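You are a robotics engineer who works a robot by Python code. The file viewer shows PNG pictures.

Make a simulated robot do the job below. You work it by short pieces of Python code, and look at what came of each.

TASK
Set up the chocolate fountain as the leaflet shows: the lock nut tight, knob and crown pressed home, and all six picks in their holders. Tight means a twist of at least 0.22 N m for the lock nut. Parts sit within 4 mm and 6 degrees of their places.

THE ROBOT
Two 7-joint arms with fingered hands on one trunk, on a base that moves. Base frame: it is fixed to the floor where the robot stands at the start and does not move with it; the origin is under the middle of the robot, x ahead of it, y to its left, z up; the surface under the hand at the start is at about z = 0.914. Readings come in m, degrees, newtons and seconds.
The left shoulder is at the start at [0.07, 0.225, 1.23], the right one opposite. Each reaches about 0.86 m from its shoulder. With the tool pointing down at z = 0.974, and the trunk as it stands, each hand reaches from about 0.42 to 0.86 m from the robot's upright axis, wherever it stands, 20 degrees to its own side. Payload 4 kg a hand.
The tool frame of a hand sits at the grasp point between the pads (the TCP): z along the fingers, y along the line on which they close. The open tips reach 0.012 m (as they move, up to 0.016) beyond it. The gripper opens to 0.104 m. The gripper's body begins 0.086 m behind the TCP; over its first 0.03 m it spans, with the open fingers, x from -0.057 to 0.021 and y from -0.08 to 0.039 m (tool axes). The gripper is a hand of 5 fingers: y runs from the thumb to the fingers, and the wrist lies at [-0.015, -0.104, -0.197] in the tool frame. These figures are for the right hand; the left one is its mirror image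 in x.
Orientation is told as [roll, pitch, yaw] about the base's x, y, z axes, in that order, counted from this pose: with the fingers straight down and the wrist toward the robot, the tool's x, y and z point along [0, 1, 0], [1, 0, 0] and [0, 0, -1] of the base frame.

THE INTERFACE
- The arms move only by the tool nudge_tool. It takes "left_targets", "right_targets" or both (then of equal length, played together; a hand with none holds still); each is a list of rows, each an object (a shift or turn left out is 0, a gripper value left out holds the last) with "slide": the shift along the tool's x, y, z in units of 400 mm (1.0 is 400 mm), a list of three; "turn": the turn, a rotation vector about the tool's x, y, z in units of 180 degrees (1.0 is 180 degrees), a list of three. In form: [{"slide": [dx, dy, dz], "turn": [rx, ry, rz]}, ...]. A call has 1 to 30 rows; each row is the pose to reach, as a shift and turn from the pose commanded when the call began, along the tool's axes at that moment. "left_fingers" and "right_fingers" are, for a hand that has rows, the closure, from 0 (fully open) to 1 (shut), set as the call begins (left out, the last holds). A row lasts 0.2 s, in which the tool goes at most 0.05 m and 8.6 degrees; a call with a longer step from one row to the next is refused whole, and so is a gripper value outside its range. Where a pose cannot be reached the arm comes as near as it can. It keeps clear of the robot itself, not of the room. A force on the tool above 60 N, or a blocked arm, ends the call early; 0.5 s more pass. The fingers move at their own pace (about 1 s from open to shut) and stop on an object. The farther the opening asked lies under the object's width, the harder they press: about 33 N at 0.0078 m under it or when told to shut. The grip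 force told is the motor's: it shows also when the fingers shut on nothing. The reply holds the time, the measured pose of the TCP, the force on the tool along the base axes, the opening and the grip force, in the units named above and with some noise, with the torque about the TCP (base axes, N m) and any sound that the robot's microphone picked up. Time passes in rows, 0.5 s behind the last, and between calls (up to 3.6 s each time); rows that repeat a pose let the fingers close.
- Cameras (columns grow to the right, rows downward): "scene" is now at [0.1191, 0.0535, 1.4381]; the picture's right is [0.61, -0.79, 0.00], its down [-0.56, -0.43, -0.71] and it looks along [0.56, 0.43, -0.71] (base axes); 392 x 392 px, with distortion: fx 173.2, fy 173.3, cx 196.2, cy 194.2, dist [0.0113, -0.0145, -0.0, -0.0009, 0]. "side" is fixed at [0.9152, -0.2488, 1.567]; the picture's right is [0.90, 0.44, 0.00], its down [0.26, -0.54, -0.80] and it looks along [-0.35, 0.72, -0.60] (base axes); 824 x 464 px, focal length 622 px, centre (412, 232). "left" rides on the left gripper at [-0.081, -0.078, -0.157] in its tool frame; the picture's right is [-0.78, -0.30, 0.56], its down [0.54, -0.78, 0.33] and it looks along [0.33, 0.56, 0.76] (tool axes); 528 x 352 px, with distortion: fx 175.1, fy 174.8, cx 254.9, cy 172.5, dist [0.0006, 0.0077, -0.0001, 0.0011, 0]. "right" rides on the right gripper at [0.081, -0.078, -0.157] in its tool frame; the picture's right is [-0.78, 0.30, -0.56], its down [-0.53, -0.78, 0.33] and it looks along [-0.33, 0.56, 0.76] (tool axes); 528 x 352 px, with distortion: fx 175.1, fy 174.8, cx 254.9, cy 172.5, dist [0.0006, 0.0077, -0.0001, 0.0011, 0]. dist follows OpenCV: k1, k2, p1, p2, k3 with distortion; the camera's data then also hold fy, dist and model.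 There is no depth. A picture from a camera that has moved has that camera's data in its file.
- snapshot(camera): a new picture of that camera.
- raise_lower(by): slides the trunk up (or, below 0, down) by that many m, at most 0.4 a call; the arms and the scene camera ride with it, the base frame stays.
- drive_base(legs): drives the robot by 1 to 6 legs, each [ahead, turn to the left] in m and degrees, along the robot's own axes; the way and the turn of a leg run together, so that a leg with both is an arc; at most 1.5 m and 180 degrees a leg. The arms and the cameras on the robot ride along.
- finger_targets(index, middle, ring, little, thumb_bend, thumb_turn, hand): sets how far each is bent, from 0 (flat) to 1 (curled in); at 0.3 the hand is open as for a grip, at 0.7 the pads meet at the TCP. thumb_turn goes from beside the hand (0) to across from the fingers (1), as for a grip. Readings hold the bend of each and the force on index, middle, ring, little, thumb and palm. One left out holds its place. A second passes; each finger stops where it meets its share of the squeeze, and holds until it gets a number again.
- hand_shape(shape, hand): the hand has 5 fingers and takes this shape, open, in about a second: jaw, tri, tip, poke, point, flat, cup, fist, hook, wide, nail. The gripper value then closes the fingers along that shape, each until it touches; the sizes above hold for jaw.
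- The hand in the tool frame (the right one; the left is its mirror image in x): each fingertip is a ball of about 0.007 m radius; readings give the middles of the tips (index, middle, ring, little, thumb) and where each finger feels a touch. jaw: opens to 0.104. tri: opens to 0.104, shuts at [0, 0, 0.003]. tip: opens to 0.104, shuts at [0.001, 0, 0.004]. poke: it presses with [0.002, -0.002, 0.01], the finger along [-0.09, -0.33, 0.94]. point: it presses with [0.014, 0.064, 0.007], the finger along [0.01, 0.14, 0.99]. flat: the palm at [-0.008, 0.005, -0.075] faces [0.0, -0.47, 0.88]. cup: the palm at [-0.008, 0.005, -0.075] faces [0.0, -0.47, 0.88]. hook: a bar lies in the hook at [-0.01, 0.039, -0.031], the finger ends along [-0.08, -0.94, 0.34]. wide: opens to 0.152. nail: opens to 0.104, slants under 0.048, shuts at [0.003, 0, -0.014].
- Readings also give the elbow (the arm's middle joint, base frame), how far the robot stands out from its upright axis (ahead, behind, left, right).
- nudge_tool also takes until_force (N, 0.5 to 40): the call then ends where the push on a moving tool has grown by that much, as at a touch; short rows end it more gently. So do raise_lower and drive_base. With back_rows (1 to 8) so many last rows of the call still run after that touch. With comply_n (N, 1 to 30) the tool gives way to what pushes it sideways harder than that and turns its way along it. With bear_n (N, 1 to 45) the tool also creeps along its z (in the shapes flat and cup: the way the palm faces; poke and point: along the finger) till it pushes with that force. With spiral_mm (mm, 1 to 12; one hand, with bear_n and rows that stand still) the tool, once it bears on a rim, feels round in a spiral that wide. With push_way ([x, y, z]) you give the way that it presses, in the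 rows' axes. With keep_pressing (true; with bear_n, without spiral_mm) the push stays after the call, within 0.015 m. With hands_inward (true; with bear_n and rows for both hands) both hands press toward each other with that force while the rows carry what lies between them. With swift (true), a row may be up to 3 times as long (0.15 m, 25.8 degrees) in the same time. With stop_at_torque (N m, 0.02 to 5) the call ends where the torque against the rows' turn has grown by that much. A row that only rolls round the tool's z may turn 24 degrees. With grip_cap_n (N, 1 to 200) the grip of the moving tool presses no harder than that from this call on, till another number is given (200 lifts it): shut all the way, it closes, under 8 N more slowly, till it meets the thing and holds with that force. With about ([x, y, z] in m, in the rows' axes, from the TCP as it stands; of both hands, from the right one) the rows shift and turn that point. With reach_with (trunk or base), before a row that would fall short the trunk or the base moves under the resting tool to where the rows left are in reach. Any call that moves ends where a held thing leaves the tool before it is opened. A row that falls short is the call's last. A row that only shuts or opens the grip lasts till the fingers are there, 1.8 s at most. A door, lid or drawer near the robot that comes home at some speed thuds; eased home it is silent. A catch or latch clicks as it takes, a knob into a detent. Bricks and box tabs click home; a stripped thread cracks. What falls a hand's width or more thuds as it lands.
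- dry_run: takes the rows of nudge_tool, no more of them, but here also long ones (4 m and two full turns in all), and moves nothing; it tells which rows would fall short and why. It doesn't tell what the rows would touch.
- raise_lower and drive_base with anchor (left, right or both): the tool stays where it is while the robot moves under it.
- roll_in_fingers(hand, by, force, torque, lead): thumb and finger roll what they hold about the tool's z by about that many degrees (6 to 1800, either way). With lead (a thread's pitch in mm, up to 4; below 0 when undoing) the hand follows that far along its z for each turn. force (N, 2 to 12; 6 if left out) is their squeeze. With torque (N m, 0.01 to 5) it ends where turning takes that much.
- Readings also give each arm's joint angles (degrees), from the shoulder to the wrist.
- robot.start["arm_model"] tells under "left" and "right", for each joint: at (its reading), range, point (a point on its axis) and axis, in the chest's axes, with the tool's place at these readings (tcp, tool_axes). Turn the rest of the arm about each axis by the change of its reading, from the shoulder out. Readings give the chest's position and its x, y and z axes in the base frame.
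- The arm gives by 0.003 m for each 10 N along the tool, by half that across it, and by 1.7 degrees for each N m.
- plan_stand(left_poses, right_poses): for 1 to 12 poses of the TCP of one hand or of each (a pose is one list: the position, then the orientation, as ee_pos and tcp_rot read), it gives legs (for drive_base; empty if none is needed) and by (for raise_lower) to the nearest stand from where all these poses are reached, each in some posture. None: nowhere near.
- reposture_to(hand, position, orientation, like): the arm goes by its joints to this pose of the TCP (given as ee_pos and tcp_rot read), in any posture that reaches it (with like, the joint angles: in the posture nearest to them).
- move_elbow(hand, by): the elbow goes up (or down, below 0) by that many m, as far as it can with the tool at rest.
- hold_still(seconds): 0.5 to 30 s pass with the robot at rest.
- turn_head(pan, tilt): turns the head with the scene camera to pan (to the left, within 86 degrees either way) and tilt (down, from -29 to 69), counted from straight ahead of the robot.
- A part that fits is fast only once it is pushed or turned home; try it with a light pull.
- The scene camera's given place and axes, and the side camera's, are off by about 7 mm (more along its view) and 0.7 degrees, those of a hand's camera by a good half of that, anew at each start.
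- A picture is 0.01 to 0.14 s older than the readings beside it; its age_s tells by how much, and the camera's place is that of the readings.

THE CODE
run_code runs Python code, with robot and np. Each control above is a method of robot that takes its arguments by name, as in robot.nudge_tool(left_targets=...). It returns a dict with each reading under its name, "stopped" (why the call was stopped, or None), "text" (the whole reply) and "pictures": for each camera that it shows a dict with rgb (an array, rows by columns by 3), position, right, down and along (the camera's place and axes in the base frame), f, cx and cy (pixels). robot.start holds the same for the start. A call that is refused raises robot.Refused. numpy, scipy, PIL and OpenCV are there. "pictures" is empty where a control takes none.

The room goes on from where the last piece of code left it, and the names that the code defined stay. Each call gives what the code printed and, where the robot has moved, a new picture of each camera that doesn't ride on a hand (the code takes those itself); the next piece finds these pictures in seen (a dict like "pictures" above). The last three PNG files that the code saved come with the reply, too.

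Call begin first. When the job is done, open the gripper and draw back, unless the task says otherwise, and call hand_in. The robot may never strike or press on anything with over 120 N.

Request:
begin()

```text
The code runs in /workdir/runs/start0.
time: 0.0
left_ee_pos: [0.3578, 0.4952, 1.1784]
left_tcp_rot: [0.1, 0.0, 0.0]
left_wrist_force: [0.8, -0.1, -0.6]
left_ft_torque: [0.0, -0.02, 0.03]
left_width: 0.1037
left_gripper_force: 0.1
left_shape: jaw
left_bend: [0.3, 0.3, 0.3, 0.3, 0.3, 0.97]
left_finger forces: [0.0, 0.1, 0.1, 0.0, 0.0, 0.0]
left_fingertips: [[-0.006, 0.0582, 0.0029], [0.0112, 0.0598, 0.0042], [0.0276, 0.0598, 0.0004], [0.0434, 0.0568, -0.019], [-0.0004, -0.0583, 0.0017]]
left_joint angles: [-15.0, 70.8, 62.9, 117.0, 83.6, -103.5, 9.9]
left_elbow: [0.0552, 0.5412, 1.1392]
right_ee_pos: [0.6008, 0.0074, 1.1167]
right_tcp_rot: [0.1, 0.0, 0.0]
right_wrist_force: [0.9, -0.1, 0.3]
right_ft_torque: [-0.03, 0.02, 0.0]
right_width: 0.1036
right_gripper_force: 0.1
right_shape: jaw
right_bend: [0.3, 0.3, 0.3, 0.3, 0.3, 0.97]
right_finger forces: [0.1, 0.0, 0.0, 0.0, 0.1, 0.1]
right_fingertips: [[0.0062, 0.0577, 0.0023], [-0.0107, 0.0586, 0.0043], [-0.0285, 0.0586, 0.0001], [-0.0433, 0.0568, -0.0189], [-0.0011, -0.0595, 0.0023]]
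right_joint angles: [87.6, 14.2, -72.0, 89.0, -128.3, 94.6, -113.0]
right_elbow: [0.3961, -0.2884, 1.2191]
trunk travel left (down, up): [-0.725, 0.215]
robot x, y, heading: [-0.002, -0.0011, -0.1]
stands out: [0.676, 0.27, 0.604, 0.357]
chest position: [0.0002, 0.001, 1.2302]
chest axes: [[1.0, 0.0, -0.0002], [0.0, 1.0, -0.0002], [0.0002, 0.0002, 1.0]]
head pan, tilt: [37.7, 45.1]
at 0 s; pictures: scene, side
```

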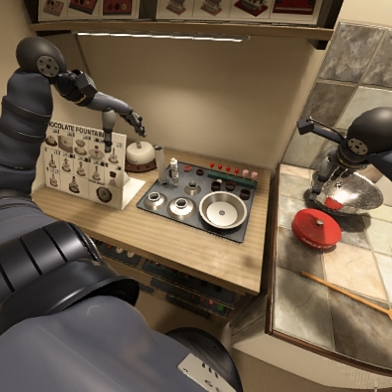

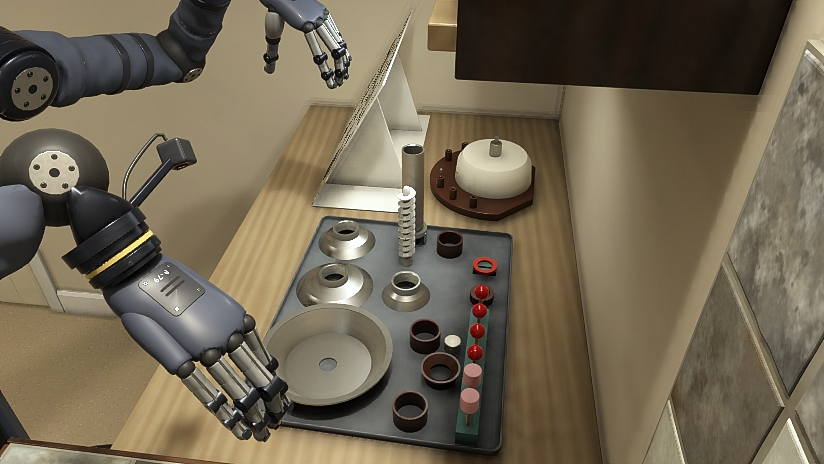

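```python
import os, time, json
from PIL import Image
import cv2
print(os.getcwd())
print({k:(v if k not in('pictures','arm_model','text') else None) for k,v in robot.start.items()})
print(robot.start['arm_model'])
def save(p,name,s=1,crop=None):
    im=p['rgb'] if isinstance(p,dict) else p
    if crop: im=im[crop[1]:crop[3],crop[0]:crop[2]]
    im=cv2.resize(im,None,fx=s,fy=s,interpolation=cv2.INTER_CUBIC)
    Image.fromarray(im).save(name)
l=robot.snapshot(camera='left'); print(l.keys()); print(l['text'])
r=robot.snapshot(camera='right')
print({k:v for k,v in l['pictures']['left'].items() if k!='rgb'})
save(l['pictures']['left'],'l.png',2); save(r['pictures']['right'],'r.png',2)
save(robot.start['pictures']['scene'],'s.png',3)
```

```text
/workdir/runs/start0
{'stopped': None, 'text': None, 'time': 0.0, 'left_ee_pos': [0.3578, 0.4952, 1.1784], 'left_tcp_rot': [0.1, 0.0, 0.0], 'left_wrist_force': [0.8, -0.1, -0.6], 'left_ft_torque': [0.0, -0.02, 0.03], 'left_width': 0.1037, 'left_gripper_force': 0.1, 'left_shape': 'jaw', 'left_bend': [0.3, 0.3, 0.3, 0.3, 0.3, 0.97], 'left_finger forces': [0.0, 0.1, 0.1, 0.0, 0.0, 0.0], 'left_fingertips': [[-0.006, 0.0582, 0.0029], [0.0112, 0.0598, 0.0042], [0.0276, 0.0598, 0.0004], [0.0434, 0.0568, -0.019], [-0.0004, -0.0583, 0.0017]], 'left_joint angles': [-15.0, 70.8, 62.9, 117.0, 83.6, -103.5, 9.9], 'left_elbow': [0.0552, 0.5412, 1.1392], 'right_ee_pos': [0.6008, 0.0074, 1.1167], 'right_tcp_rot': [0.1, 0.0, 0.0], 'right_wrist_force': [0.9, -0.1, 0.3], 'right_ft_torque': [-0.03, 0.02, 0.0], 'right_width': 0.1036, 'right_gripper_force': 0.1, 'right_shape': 'jaw', 'right_bend': [0.3, 0.3, 0.3, 0.3, 0.3, 0.97], 'right_finger forces': [0.1, 0.0, 0.0, 0.0, 0.1, 0.1], 'right_fingertips': [[0.0062, 0.0577, 0.0023], [-0.0107, 0.0586, 0.0043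], [-0.0285, 0.0586, 0.0001], [-0.0433, 0.0568, -0.0189], [-0.0011, -0.0595, 0.0023]], 'right_joint angles': [87.6, 14.2, -72.0, 89.0, -128.3, 94.6, -113.0], 'right_elbow': [0.3961, -0.2884, 1.2191], 'trunk travel left (down, up)': [-0.725, 0.215], 'robot x, y, heading': [-0.002, -0.0011, -0.1], 'stands out': [0.676, 0.27, 0.604, 0.357], 'chest position': [0.0002, 0.001, 1.2302], 'chest axes': [[1.0, 0.0, -0.0002], [0.0, 1.0, -0.0002], [0.0002, 0.0002, 1.0]], 'head pan, tilt': [37.7, 45.1], 'pictures': None, 'arm_model': None}
{'left': {'at': [-14.98, 70.79, 62.87, 117.02, 83.61, -103.47, 9.93], 'range': [[-66.0, 170.0], [-23.0, 147.0], [-147.0, 147.0], [2.0, 144.0], [-164.0, 164.0], [-115.0, 115.0], [-172.0, 172.0]], 'point': [[0.0698, 0.1548, 0.0001], [0.0698, 0.2248, 0.0001], [0.0614, 0.3182, -0.0313], [0.0549, 0.5423, -0.0908], [0.1213, 0.545, -0.0145], [0.253, 0.5096, 0.1463], [0.2861, 0.5096, 0.1023]], 'axis': [[0.0, -1.0, -0.0002], [0.966, 0.0001, -0.2584], [0.085, -0.9444, 0.3176], [0.7485, -0.1499, -0.646], [-0.6245, 0.1683, -0.7627], [-0.1383, -0.9849, -0.104], [-0.602, 0.0002, 0.7985]], 'slides': [False, False, False, False, False, False, False], 'tcp': [0.3574, 0.4945, -0.051], 'tool_axes': [[0.0006, 1.0, 0.0002], [1.0, -0.0006, 0.0003], [0.0003, 0.0002, -1.0]]}, 'right': {'at': [87.55, 14.21, -72.0, 88.97, -128.27, 94.55, -113.02], 'range': [[-66.0, 170.0], [-23.0, 147.0], [-147.0, 147.0], [2.0, 144.0], [-164.0, 164.0], [-115.0, 115.0], [-172.0, 172.0]], 'point': [[0.0698, -0.1552, 0.0], [0.0698, -0.2252, 0.0], [0.1657, -0.2495, -0.0041], [0.3943, -0.2878, -0.0076], [0.4398, -0.202, 0.021], [0.4954, -0.0086, 0.0839], [0.5285, -0.0086, 0.04]], 'axis': [[0.0, -1.0, -0.0002], [-0.0425, 0.0002, -0.9991], [0.9685, -0.2454, -0.0413], [-0.0353, -0.2997, 0.9534], [0.2637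, 0.9174, 0.2982], [-0.7349, 0.3913, -0.5539], [0.6019, 0.0001, -0.7986]], 'slides': [False, False, False, False, False, False, False], 'tcp': [0.5998, 0.0064, -0.1133], 'tool_axes': [[0.0002, 1.0, 0.0002], [1.0, -0.0002, 0.0001], [0.0001, 0.0002, -1.0]]}}
dict_keys(['stopped', 'text', 'taken', 'pictures'])
taken
{'position': array([0.2802, 0.4127, 1.3365]), 'right': array([-0.2958, -0.7763, -0.5567]), 'down': array([-0.7767,  0.5347, -0.3329]), 'along': array([ 0.5561,  0.3339, -0.7611]), 'f': 175.1, 'cx': 254.9, 'cy': 172.5, 'fy': 174.8, 'dist': array([ 0.0006,  0.0077, -0.0001,  0.0011,  0.    ]), 'model': 'radial', 'age_s': 0.102}
at 0 s; pictures: l.png, r.png, s.png
```

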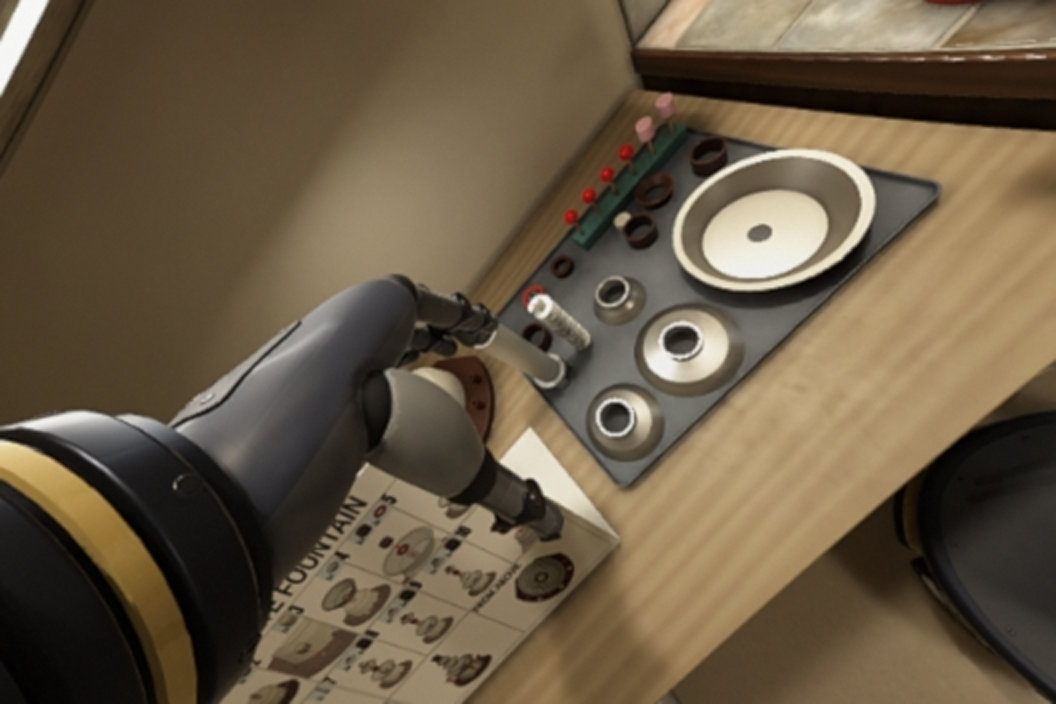

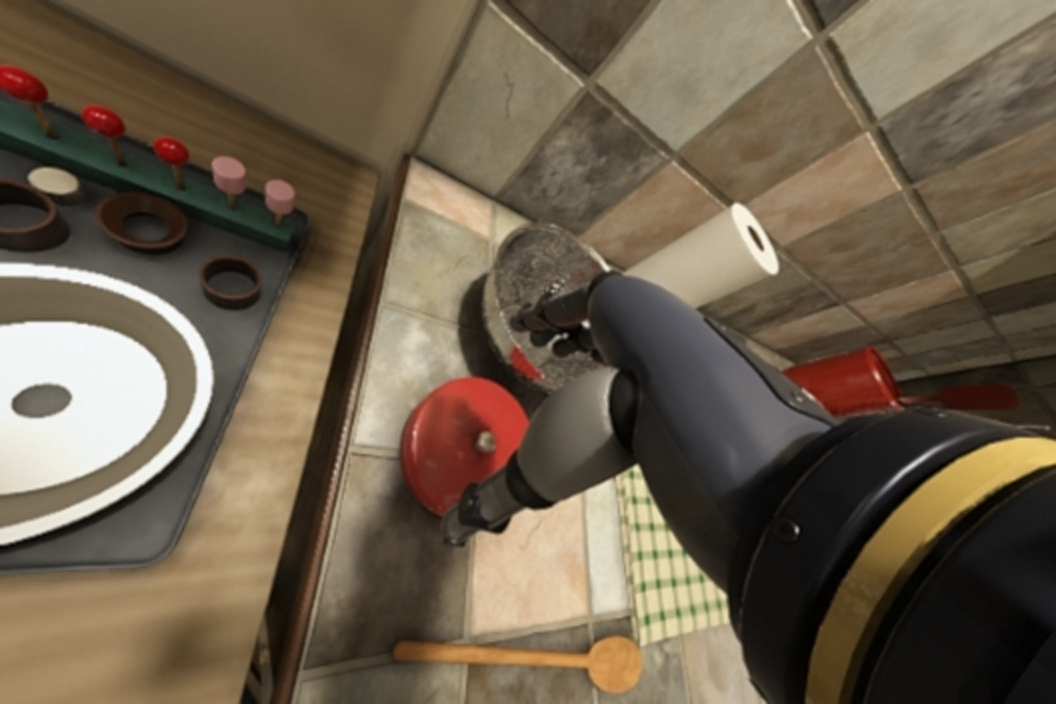

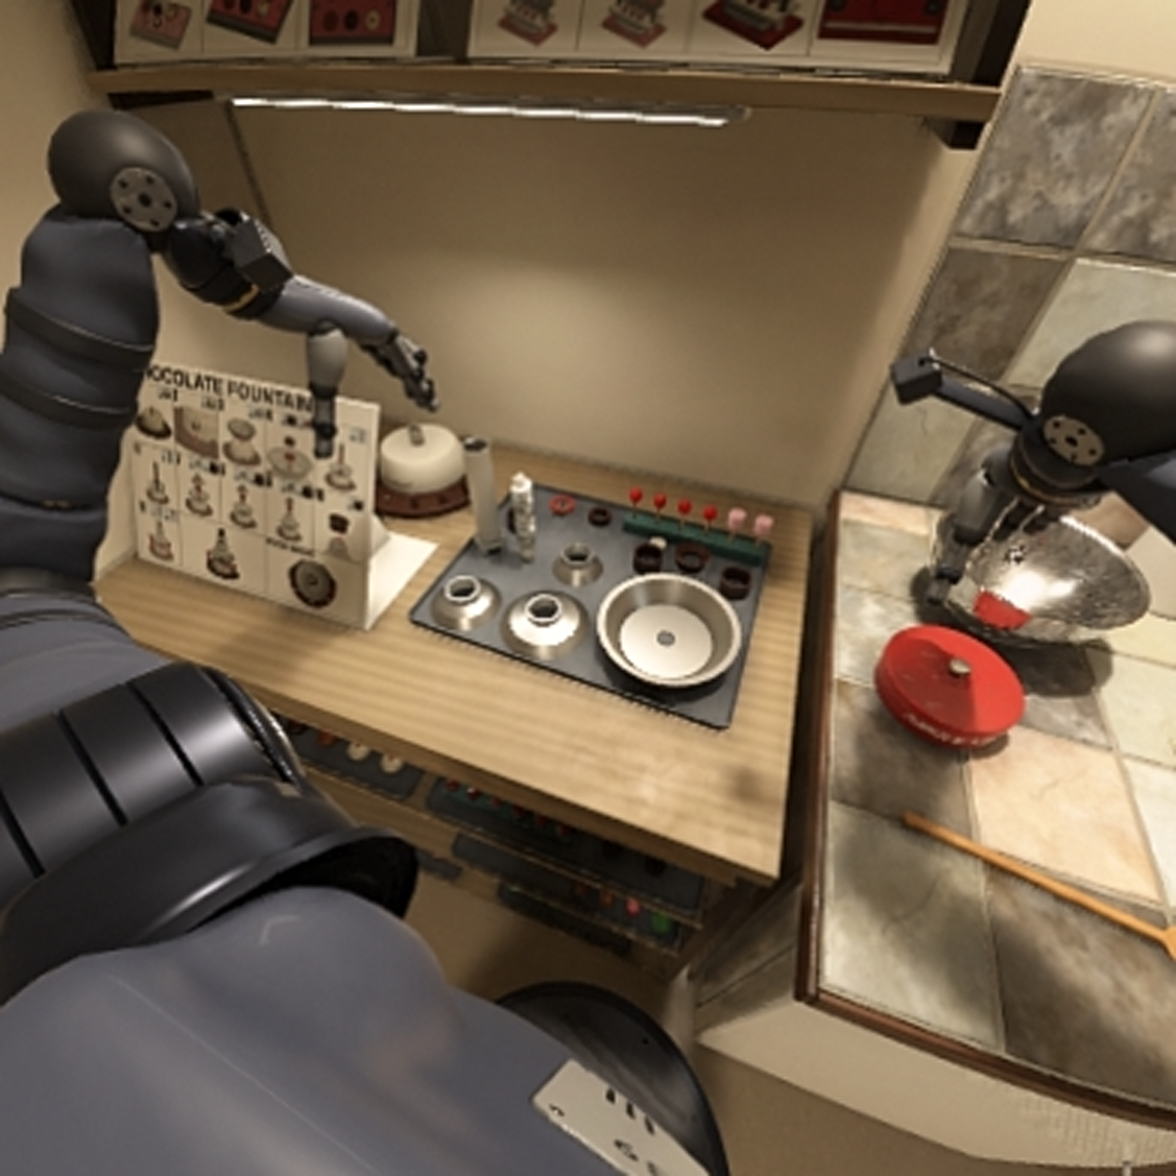

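```python
helpers = r'''
import numpy as np, cv2, time, pickle
from PIL import Image
from scipy.spatial.transform import Rotation as Rot
np.set_printoptions(precision=4, suppress=True, linewidth=160)
R0=np.array([[0,1,0],[1,0,0],[0,0,-1.]])
def rpy2R(rpy): return Rot.from_euler('xyz',rpy,degrees=True).as_matrix()@R0
def R2rpy(R): return Rot.from_matrix(R@R0.T).as_euler('xyz',degrees=True)
def Rz(a): return Rot.from_euler('z',a,degrees=True).as_matrix()
def Rx(a): return Rot.from_euler('x',a,degrees=True).as_matrix()
def Ry(a): return Rot.from_euler('y',a,degrees=True).as_matrix()
def unit(v): v=np.array(v,float); return v/np.linalg.norm(v)
def camK(p): return np.array([[p['f'],0,p['cx']],[0,p.get('fy',p['f']),p['cy']],[0,0,1.]])
def camD(p): return np.array(p.get('dist',np.zeros(5)),float)
def camR(p):
    M=np.array([p['right'],p['down'],p['along']],float).T
    u,s,vt=np.linalg.svd(M); return u@vt
def ray(p,uv):
    x=cv2.undistortPoints(np.array([[uv]],float),camK(p),camD(p))[0,0]
    return np.array(p['position'],float), unit(camR(p)@np.array([x[0],x[1],1]))
def proj(p,X):
    X=np.atleast_2d(np.array(X,float)); Xc=(X-np.array(p['position']))@camR(p)
    uv,_=cv2.projectPoints(Xc,np.zeros(3),np.zeros(3),camK(p),camD(p))
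    return uv[:,0,:]
def onz(p,uv,z):
    o,d=ray(p,uv); return o+d*(z-o[2])/d[2]
def tri(*obs):
    A=np.zeros((3,3)); b=np.zeros(3); rs=[]
    for p,uv in obs:
        o,d=ray(p,uv); M=np.eye(3)-np.outer(d,d); A+=M; b+=M@o; rs.append((o,M))
    X=np.linalg.solve(A,b)
    return X,np.array([np.linalg.norm(M@(X-o)) for o,M in rs])
def save(p,name,s=1,crop=None):
    im=p['rgb'] if isinstance(p,dict) else p
    if crop: im=im[crop[1]:crop[3],crop[0]:crop[2]]
    im=cv2.resize(np.ascontiguousarray(im),None,fx=s,fy=s,interpolation=cv2.INTER_CUBIC)
    Image.fromarray(im).save(name)
'''
open('helpers.py','w').write(helpers); exec(helpers)
S0=robot.start['pictures']['scene']; D0=robot.start['pictures']['side']; L0=l['pictures']['left']; Rr0=r['pictures']['right']
print('bowl hole',tri((S0,(665/3,638/3)),(D0,(327,365)),(L0,(759/2,232/2)),(Rr0,(42/2,399/2))))
print('shaft top',tri((S0,(416/3,426/3)),(D0,(496,139))))
print('tube top',tri((S0,(476/3,443/3)),(D0,(413,149))))
print('auger top',tri((S0,(521/3,478/3)),(D0,(408,189)),(L0,(540/2,303/2))))
print('tray corner FL',tri((S0,(411/3,618/3)),(D0,(324,217)),(L0,(624/2,488/2))))
print('tray corner BR',tri((D0,(500,452)),(Rr0,(308/2,216/2))))
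print('leaflet br',tri((S0,(367/3,630/3)),(D0,(313,205)),(L0,(620/2,543/2))))
print('leaflet tr',tri((S0,(379/3,404/3)),(D0,(383,84))))
zt=0.83
for n,uv in dict(tFR=(778,878),tBR=(812,510),tFL=(95,595),leafBL=(135,562),leafBR=(367,630)).items():
    print(n,[onz(S0,np.array(uv)/3,z) for z in (0.80,0.85,0.9)])
save(D0,'d.png',2)
```

```text
bowl hole (array([0.5394, 0.2426, 0.8762]), array([0.004 , 0.0046, 0.0025, 0.0036]))
shaft top (array([0.5895, 0.7903, 0.9893]), array([0.0047, 0.0047]))
tube top (array([0.5245, 0.5566, 1.0692]), array([0.0048, 0.0048]))
auger top (array([0.5408, 0.4979, 1.0262]), array([0.0067, 0.002 , 0.0072]))
tray corner FL (array([0.3436, 0.5397, 0.8851]), array([0.0049, 0.0031, 0.0039]))
tray corner BR (array([0.8105, 0.2206, 0.8625]), array([0.0006, 0.0006]))
leaflet br (array([0.2946, 0.575 , 0.8776]), array([0.0063, 0.0043, 0.0048]))
leaflet tr (array([0.4375, 0.6183, 1.1404]), array([0.0042, 0.0042]))
tFR [array([ 0.3861, -0.0053,  0.8   ]), array([ 0.3651, -0.0007,  0.85  ]), array([0.3442, 0.0039, 0.9   ])]
tBR [array([1.0611, 0.2128, 0.8   ]), array([0.9873, 0.2004, 0.85  ]), array([0.9135, 0.1879, 0.9   ])]
tFL [array([0.0884, 1.0855, 0.8   ]), array([0.0908, 1.0046, 0.85  ]), array([0.0932, 0.9237, 0.9   ])]
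leafBL [array([0.1646, 1.121 , 0.8   ]), array([0.161 , 1.0374, 0.85  ]), array([0.1575, 0.9537, 0.9   ])]
leafBR [array([0.3238, 0.6558, 0.8   ]), array([0.3078, 0.6086, 0.85  ]), array([0.2917, 0.5614, 0.9   ])]
at 0 s; pictures: d.png
```

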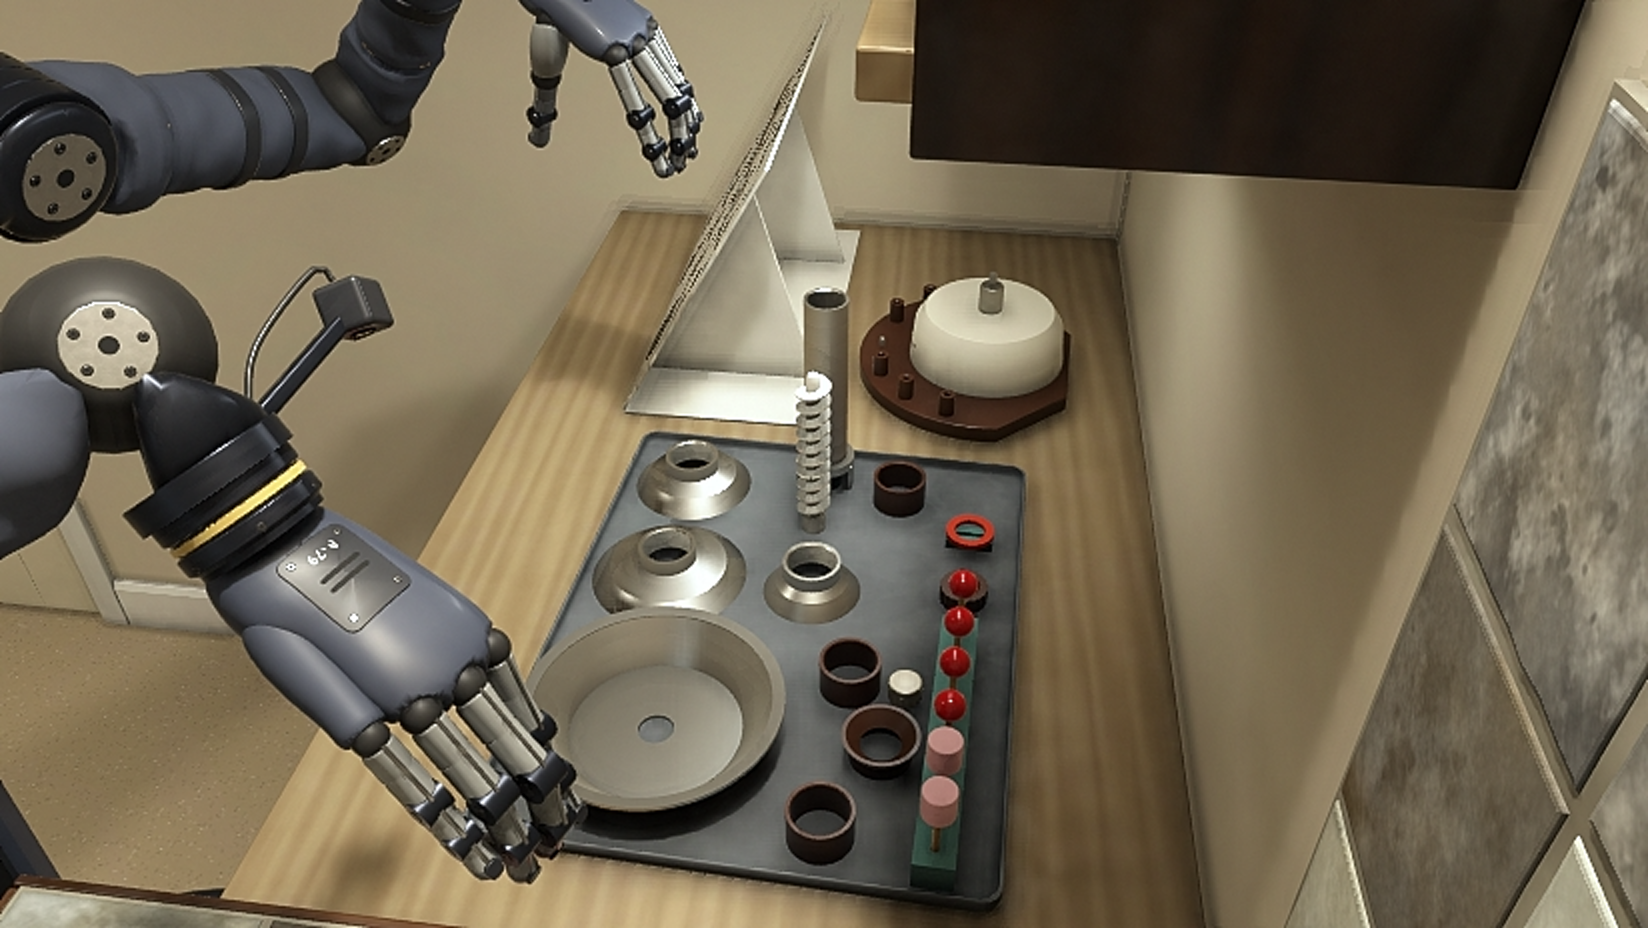

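```python
print('ledge lower front right',tri((S0,(996/3,115/3)),(D0,(857/2,98/2))))
print('ledge upper front right',tri((S0,(1003/3,88/3)),(D0,(857/2,46/2))))
print('side panel lower front',tri((S0,(976/3,150/3)),(D0,(911/2,157/2))))
print('table back left',onz(D0,(1117/2,238/2),0.87),'front left',onz(D0,(620/2,210/2),0.87), onz(D0,(230/2,890/2),0.87), onz(D0,(1200/2,920/2),0.87))
print('tray', [onz(D0,np.array(q)/2,0.877) for q in [(645,432),(1025,467),(1000,908)]], onz(S0,(728/3,727/3),0.877))
print('leaf top left',tri((S0,(140/3,362/3)),(D0,(826/2,18/2))))
print(robot.turn_head(pan=25,tilt=10)['text'])
s=robot.snapshot(camera='scene')['pictures']['scene']; save(s,'s.png',3); S1=s
```

```text
ledge lower front right (array([0.742 , 0.1313, 1.4119]), array([0.0014, 0.0014]))
ledge upper front right (array([0.7407, 0.1334, 1.4286]), array([0.0011, 0.0011]))
side panel lower front (array([0.7596, 0.139 , 1.3893]), array([0.0002, 0.0002]))
table back left [0.6277 1.1574 0.87  ] front left [0.0355 0.9551 0.87  ] [0.3655 0.0092 0.87  ] [0.9281 0.2606 0.87  ]
tray [array([0.3357, 0.5463, 0.877 ]), array([0.6797, 0.6529, 0.877 ]), array([0.8138, 0.2089, 0.877 ])] [0.4713 0.1152 0.877 ]
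leaf top left (array([0.3127, 0.9875, 1.1426]), array([0.0017, 0.0017]))
time: 1.4
left_ee_pos: [0.3578, 0.4952, 1.1784]
left_tcp_rot: [0.1, 0.0, 0.0]
left_wrist_force: [-0.3, 0.2, -0.7]
left_ft_torque: [0.01, 0.02, -0.02]
left_width: 0.1037
left_gripper_force: 0.0
left_shape: jaw
left_bend: [0.3, 0.3, 0.3, 0.3, 0.3, 0.97]
left_finger forces: [0.0, 0.0, 0.0, 0.0, 0.0, 0.0]
left_fingertips: [[-0.006, 0.0582, 0.0029], [0.0112, 0.0598, 0.0042], [0.0276, 0.0598, 0.0004], [0.0434, 0.0568, -0.019], [-0.0004, -0.0583, 0.0017]]
left_joint angles: [-15.0, 70.8, 62.9, 117.0, 83.6, -103.5, 9.9]
left_elbow: [0.0552, 0.5412, 1.1392]
right_ee_pos: [0.6008, 0.0074, 1.1167]
right_tcp_rot: [0.1, 0.0, 0.0]
right_wrist_force: [-0.2, -0.4, 1.3]
right_ft_torque: [0.04, 0.01, 0.01]
right_width: 0.1036
right_gripper_force: 0.1
right_shape: jaw
right_bend: [0.3, 0.3, 0.3, 0.3, 0.3, 0.97]
right_finger forces: [0.1, 0.0, 0.0, 0.0, 0.0, 0.1]
right_fingertips: [[0.0062, 0.0577, 0.0023], [-0.0107, 0.0586, 0.0043], [-0.0285, 0.0586, 0.0001], [-0.0433, 0.0568, -0.0189], [-0.0011, -0.0595, 0.0023]]
right_joint angles: [87.6, 14.2, -72.0, 89.0, -128.3, 94.6, -113.0]
right_elbow: [0.3961, -0.2884, 1.2191]
trunk travel left (down, up): [-0.725, 0.215]
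robot x, y, heading: [-0.002, -0.0011, -0.1]
stands out: [0.676, 0.27, 0.604, 0.357]
chest position: [0.0002, 0.001, 1.2302]
chest axes: [[1.0, 0.0, -0.0001], [0.0, 1.0, -0.0002], [0.0001, 0.0002, 1.0]]
head pan, tilt: [25.1, 10.0]
at 1 s; pictures: scene, side, s.png
```

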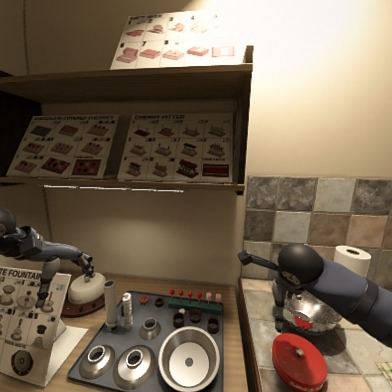

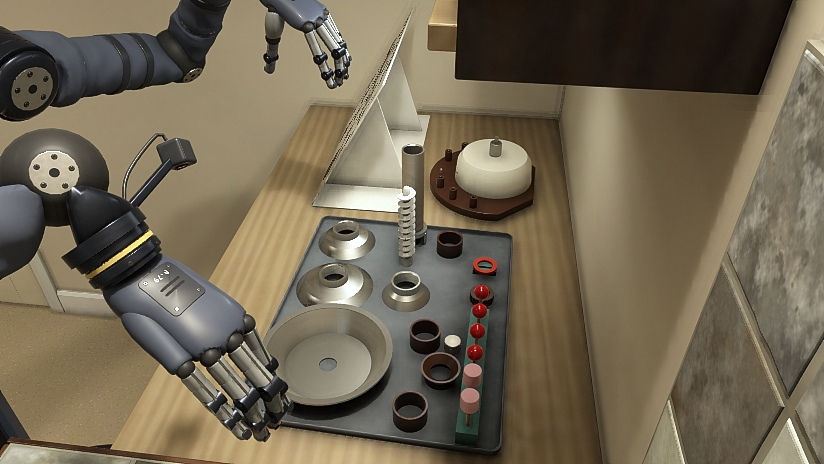

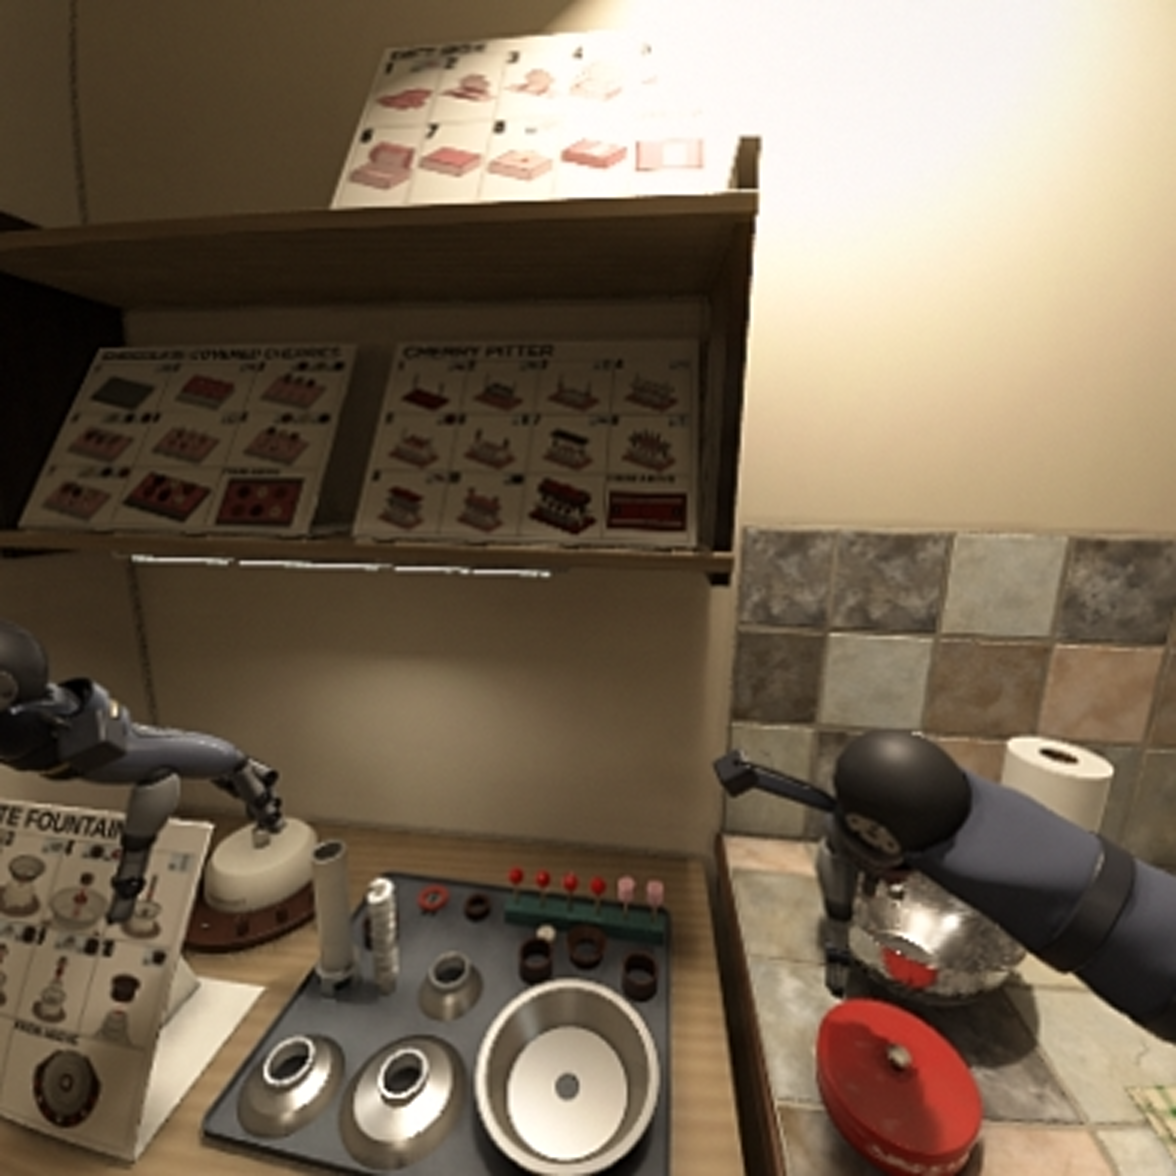

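```python
ims=[]
for pan,tilt in [(85,30),(-80,35),(0,65)]:
    robot.turn_head(pan=pan,tilt=tilt)
    s=robot.snapshot(camera='scene')['pictures']['scene']; ims.append(s)
save(np.hstack([i['rgb'] for i in ims]),'s.png',1.6)
print([ (i['position'],i['along']) for i in ims])
```

```text
[(array([0.0587, 0.0975, 1.4625]), array([ 0.0751,  0.8626, -0.5004])), (array([ 0.0667, -0.093 ,  1.4542]), array([ 0.1422, -0.8074, -0.5727])), (array([0.1144, 0.0003, 1.4116]), array([ 0.4233,  0.    , -0.906 ]))]
at 8 s; pictures: scene, side, s.png
```

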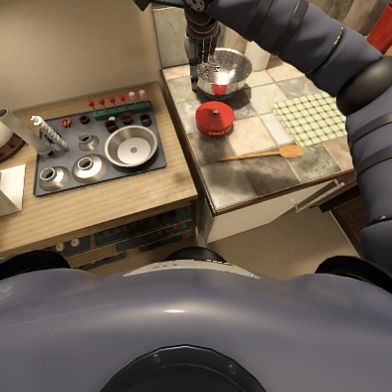

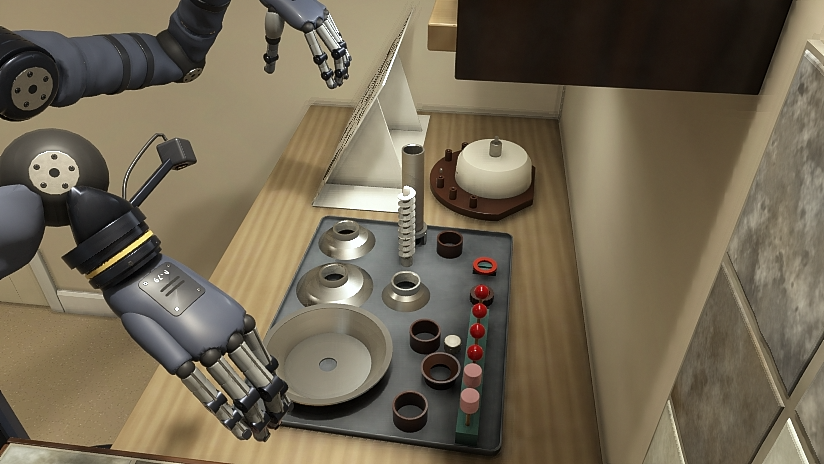

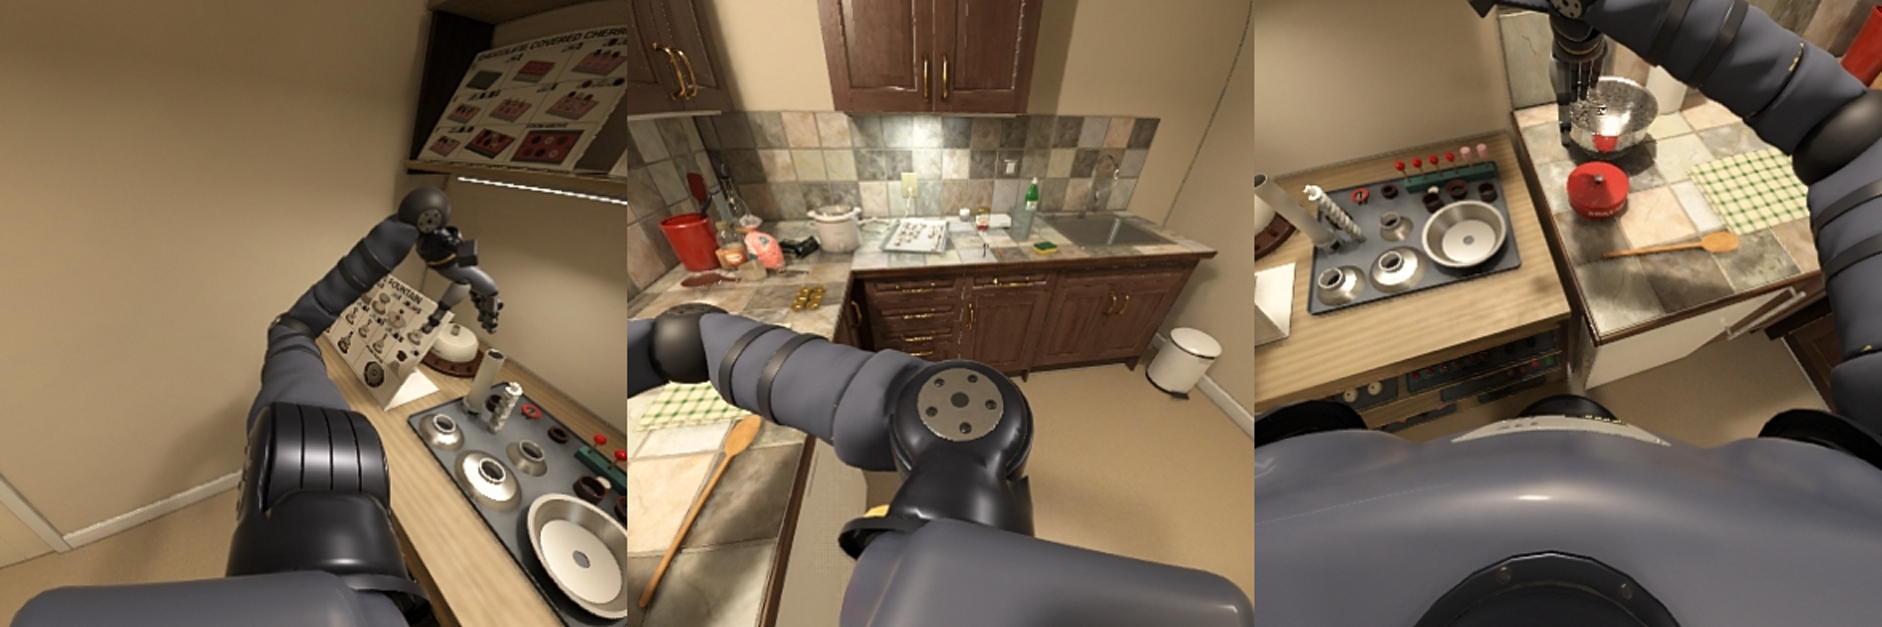

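```python
h2 = r'''
TA=19.0
RT=Rz(TA)
def W(u,v=None,z=None):
    return RT@np.array(u if v is None else [u,v,z],float)
def T(X): return np.array(X,float)@RT
AM=robot.start['arm_model']
def fk(hand,q,chest=np.zeros(3),Rc=np.eye(3)):
    m=AM[hand]; R=np.eye(3); t=np.zeros(3); pts=[]; axs=[]
    for i in range(7):
        p=np.array(m['point'][i]); a=unit(m['axis'][i])
        pts.append(R@p+t); axs.append(R@a)
        Ri=Rot.from_rotvec(a*np.radians(q[i]-m['at'][i])).as_matrix()
        t=R@(p-Ri@p)+t; R=R@Ri
    tcp=R@np.array(m['tcp'])+t; Rt=R@np.array(m['tool_axes']).T
    return chest+Rc@tcp, Rc@Rt, np.array(pts)@Rc.T+chest, np.array(axs)@Rc.T
def ik(hand,pos,R,q0,chest,Rc,iters=80,margin=3):
    q=np.array(q0,float); rg=np.array(AM[hand]['range'])
    for it in range(iters):
        p,Rt,pts,axs=fk(hand,q,chest,Rc)
        e=np.r_[pos-p,0.3*Rot.from_matrix(R@Rt.T).as_rotvec()]
        if np.linalg.norm(e)<2e-4: break
        J=np.vstack([np.cross(axs,p-pts).T,0.3*axs.T])
        dq=np.degrees(J.T@np.linalg.solve(J@J.T+1e-4*np.eye(6),e))
        lim=((q<=rg[:,0]+margin)&(dq<0))|((q>=rg[:,1]-margin)&(dq>0))
        if lim.any():
            J[:,lim]=0; dq=np.degrees(J.T@np.linalg.solve(J@J.T+1e-4*np.eye(6),e))
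        dq*=min(1,20/(np.abs(dq).max()+1e-9))
        q=np.clip(q+dq,rg[:,0]+margin,rg[:,1]-margin)
    return q,np.linalg.norm(e)
ST={}
def upd(r):
    if 'left_ee_pos' in r: ST.clear(); ST.update({k:v for k,v in r.items() if k not in('pictures',)})
    return r
def pose(h): return np.array(ST[h+'_ee_pos']), rpy2R(ST[h+'_tcp_rot'])
def chest(): return np.array(ST['chest position']), np.array(ST['chest axes']).T
def jq(h): return np.array(ST[h+'_joint angles'])
def show(h,r=None):
    r=r or ST
    p=np.array(r[h+'_ee_pos']); R=rpy2R(r[h+'_tcp_rot'])
    print(f"[{h} t={r['time']}] T{T(p)} rpyT{np.round(R2rpy(RT.T@R),1)} F{np.round(T(r[h+'_wrist_force']),1)} M{np.round(T(r[h+'_ft_torque']),2)} w={r[h+'_width']} g={r[h+'_gripper_force']} ff={r[h+'_finger forces']} q={r[h+'_joint angles']} elb{np.round(T(r[h+'_elbow']),3)} stop={r.get('stopped')}")
    ex=extra(r)
    if ex: print('   >>',ex)
def extra(r):
    keys=('time','left_','right_','trunk travel','robot x','stands out','chest ','head pan')
    out=[]
    for ln in (r.get('text') or '').split('\n'):
        if not ln.startswith(keys) or 'touch' in ln.split(':')[0]: out.append(ln)
    return ' | '.join(out)
def mkrows(p0,Ra,way,step=0.03,astep=6.0):
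    rows=[]; pp,Rp=p0,Ra
    for p1,R1 in way:
        rv=Rot.from_matrix(Rp.T@R1).as_rotvec()
        n=int(max(1,np.ceil(np.linalg.norm(p1-pp)/step-1e-9),np.ceil(np.degrees(np.linalg.norm(rv))/astep-1e-9)))
        for i in range(1,n+1):
            p=pp+(p1-pp)*i/n; R=Rp@Rot.from_rotvec(rv*i/n).as_matrix()
            rows.append((p,R))
        pp,Rp=p1,R1
    return rows
def rel(p0,Ra,rows):
    return [{'slide':(Ra.T@(p-p0)/0.4).tolist(),'turn':(Rot.from_matrix(Ra.T@R).as_rotvec()/np.pi).tolist()} for p,R in rows]
def go(h,way,step=0.03,astep=6.0,fingers=None,quiet=False,**kw):
    if isinstance(way,tuple): way=[way]
    p0,Ra=pose(h)
    way=[(np.array(p0 if p is None else p,float),Ra if R is None else R) for p,R in way]
    rows=mkrows(p0,Ra,way,step,astep)
    while rows:
        p0,Ra=pose(h)
        ch,rows=rows[:30],rows[30:]
        a={h+'_targets':rel(p0,Ra,ch)}
        if fingers is not None: a[h+'_fingers']=fingers
        r=upd(robot.nudge_tool(**a,**kw))
        if r['stopped']: break
    if not quiet or r['stopped']: show(h)
    return r
def dry(h,way):
    if isinstance(way,tuple): way=[way]
    p0,Ra=pose(h)
    return robot.dry_run(**{h+'_targets':rel(p0,Ra,way)})['text']
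def snap(c):
    return robot.snapshot(camera=c)['pictures'][c]
CAMP={'left':np.array([-0.081,-0.078,-0.157]),'right':np.array([0.081,-0.078,-0.157])}
def camtool(h):
    p={'left':L0,'right':Rr0}[h]; R=rpy2R(robot.start[h+'_tcp_rot'])
    return R.T@camR(p)
def campose(h,cpos,look,down=(0,0,-1)):
    a=unit(np.array(look)-cpos); d=np.array(down,float); d=unit(d-a*(a@d)); r=np.cross(d,a)
    R=np.array([r,d,a]).T@camtool(h).T
    return cpos-R@CAMP[h],R
'''
open('h2.py','w').write(h2); exec(h2)
upd(robot.turn_head(pan=55,tilt=45))
print('wall',[T(onz(ims[0],np.array(q)/1.6,0.0)) for q in [(240,483),(67,553)]])
c,Rc=chest()
for h in('left','right'):
    p,R,pts,_=fk(h,jq(h),c,Rc); print(p,pose(h)[0]); print(T(pts))
LC=np.array([0.54,0.64,1.005]); LN=np.array([-0.87,0,0.49])
for dist in (0.28,):
  for dn in [(0,0,-1),(0,1,-1),(0,-1,-1),(0,1,0),(0,-1,0)]:
    p,R=campose('left',W(LC+LN*dist),W(LC),W(dn))
    q,e=ik('left',p,R,jq('left'),c,Rc)
    print(dn,T(p),R2rpy(RT.T@R),q.round(),round(e,4),T(fk('left',q,c,Rc)[2][[3,5]]).round(2).tolist())
```

```text
wall [array([0.0633, 0.9416, 0.    ]), array([-0.6687,  0.9392,  0.    ])]
[0.3575 0.4957 1.1791] [0.3578 0.4952 1.1784]
[[0.1169 0.1245 1.2303]
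 [0.1397 0.1907 1.2302]
 [0.1622 0.2818 1.1988]
 [0.2289 0.4958 1.1394]
 [0.2926 0.4767 1.2157]
 [0.4057 0.4005 1.3765]
 [0.4369 0.3897 1.3324]]
[0.6    0.0074 1.1173] [0.6008 0.0074 1.1167]
[[ 0.016  -0.1686  1.2302]
 [-0.0068 -0.2348  1.2302]
 [ 0.076  -0.289   1.2262]
 [ 0.2797 -0.3996  1.2229]
 [ 0.3506 -0.3332  1.2515]
 [ 0.4659 -0.1683  1.3144]
 [ 0.4973 -0.1792  1.2706]]
(0, 0, -1) [0.4446 0.6388 1.0184] [-43.4021 -23.8192  18.865 ] [-10.  45.  98.  63.  79. -96. -31.] 0.0001 [[0.18, 0.44, 1.02], [0.26, 0.73, 1.1]]
(0, 1, -1) [0.4501 0.6657 1.0282] [  2.5661 -21.4689 -24.8632] [ -18.   55.   92.   59.   77. -100.  -71.] 0.0 [[0.18, 0.48, 1.07], [0.3, 0.74, 1.17]]
(0, -1, -1) [0.451  0.6128 1.0297] [-78.4565   1.2973  51.2712] [ -1.  30. 100.  84.  74. -88.  18.] 0.0 [[0.19, 0.36, 0.95], [0.23, 0.65, 1.06]]
(0, 1, 0) [0.4613 0.6751 1.048 ] [ 30.9355   0.8688 -50.9677] [-23.  55.  87.  72.  73. -99. -98.] 0.0 [[0.17, 0.48, 1.07], [0.33, 0.7, 1.23]]
(0, -1, 0) [0.4624 0.6049 1.05  ] [-97.4621  32.0478  66.3978] [  5.  20.  98. 102.  60. -82.  65.] 0.0 [[0.21, 0.31, 0.93], [0.24, 0.58, 1.07]]
at 10 s; pictures: scene, side
```

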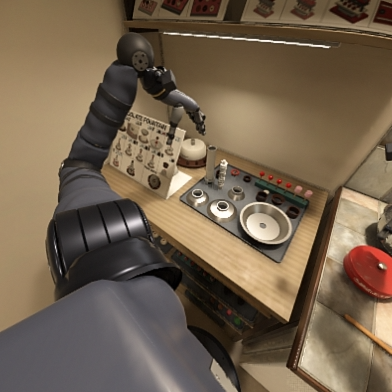

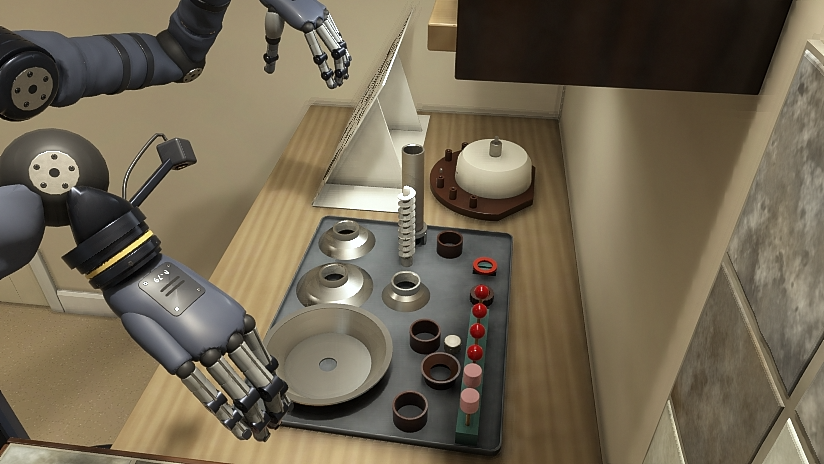

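```python
def RTp(rpy): return RT@rpy2R(rpy)
r=go('left',[(W(0.40,0.45,1.19),RTp([0,-10,-20])),(W(0.41,0.72,1.09),RTp([-10,-20,-15]))])
L1=snap('left'); save(L1,'l.png',3)
```

```text
[left t=13.3] T[0.4094 0.7185 1.0898] rpyT[-10.2 -20.  -15.1] F[-0.  -0.1 -0.9] M[ 0.02 -0.01 -0.02] w=0.1037 g=0.0 ff=[0.0, 0.0, 0.0, 0.0, 0.0, 0.0] q=[-50.8, 72.1, 112.8, 27.3, 88.8, -102.0, -71.1] elb[0.178 0.515 1.182] stop=None
   >> left joints allow a turn about the tool's z of: [0.0, -150.0]
at 13 s; pictures: scene, side, l.png
```

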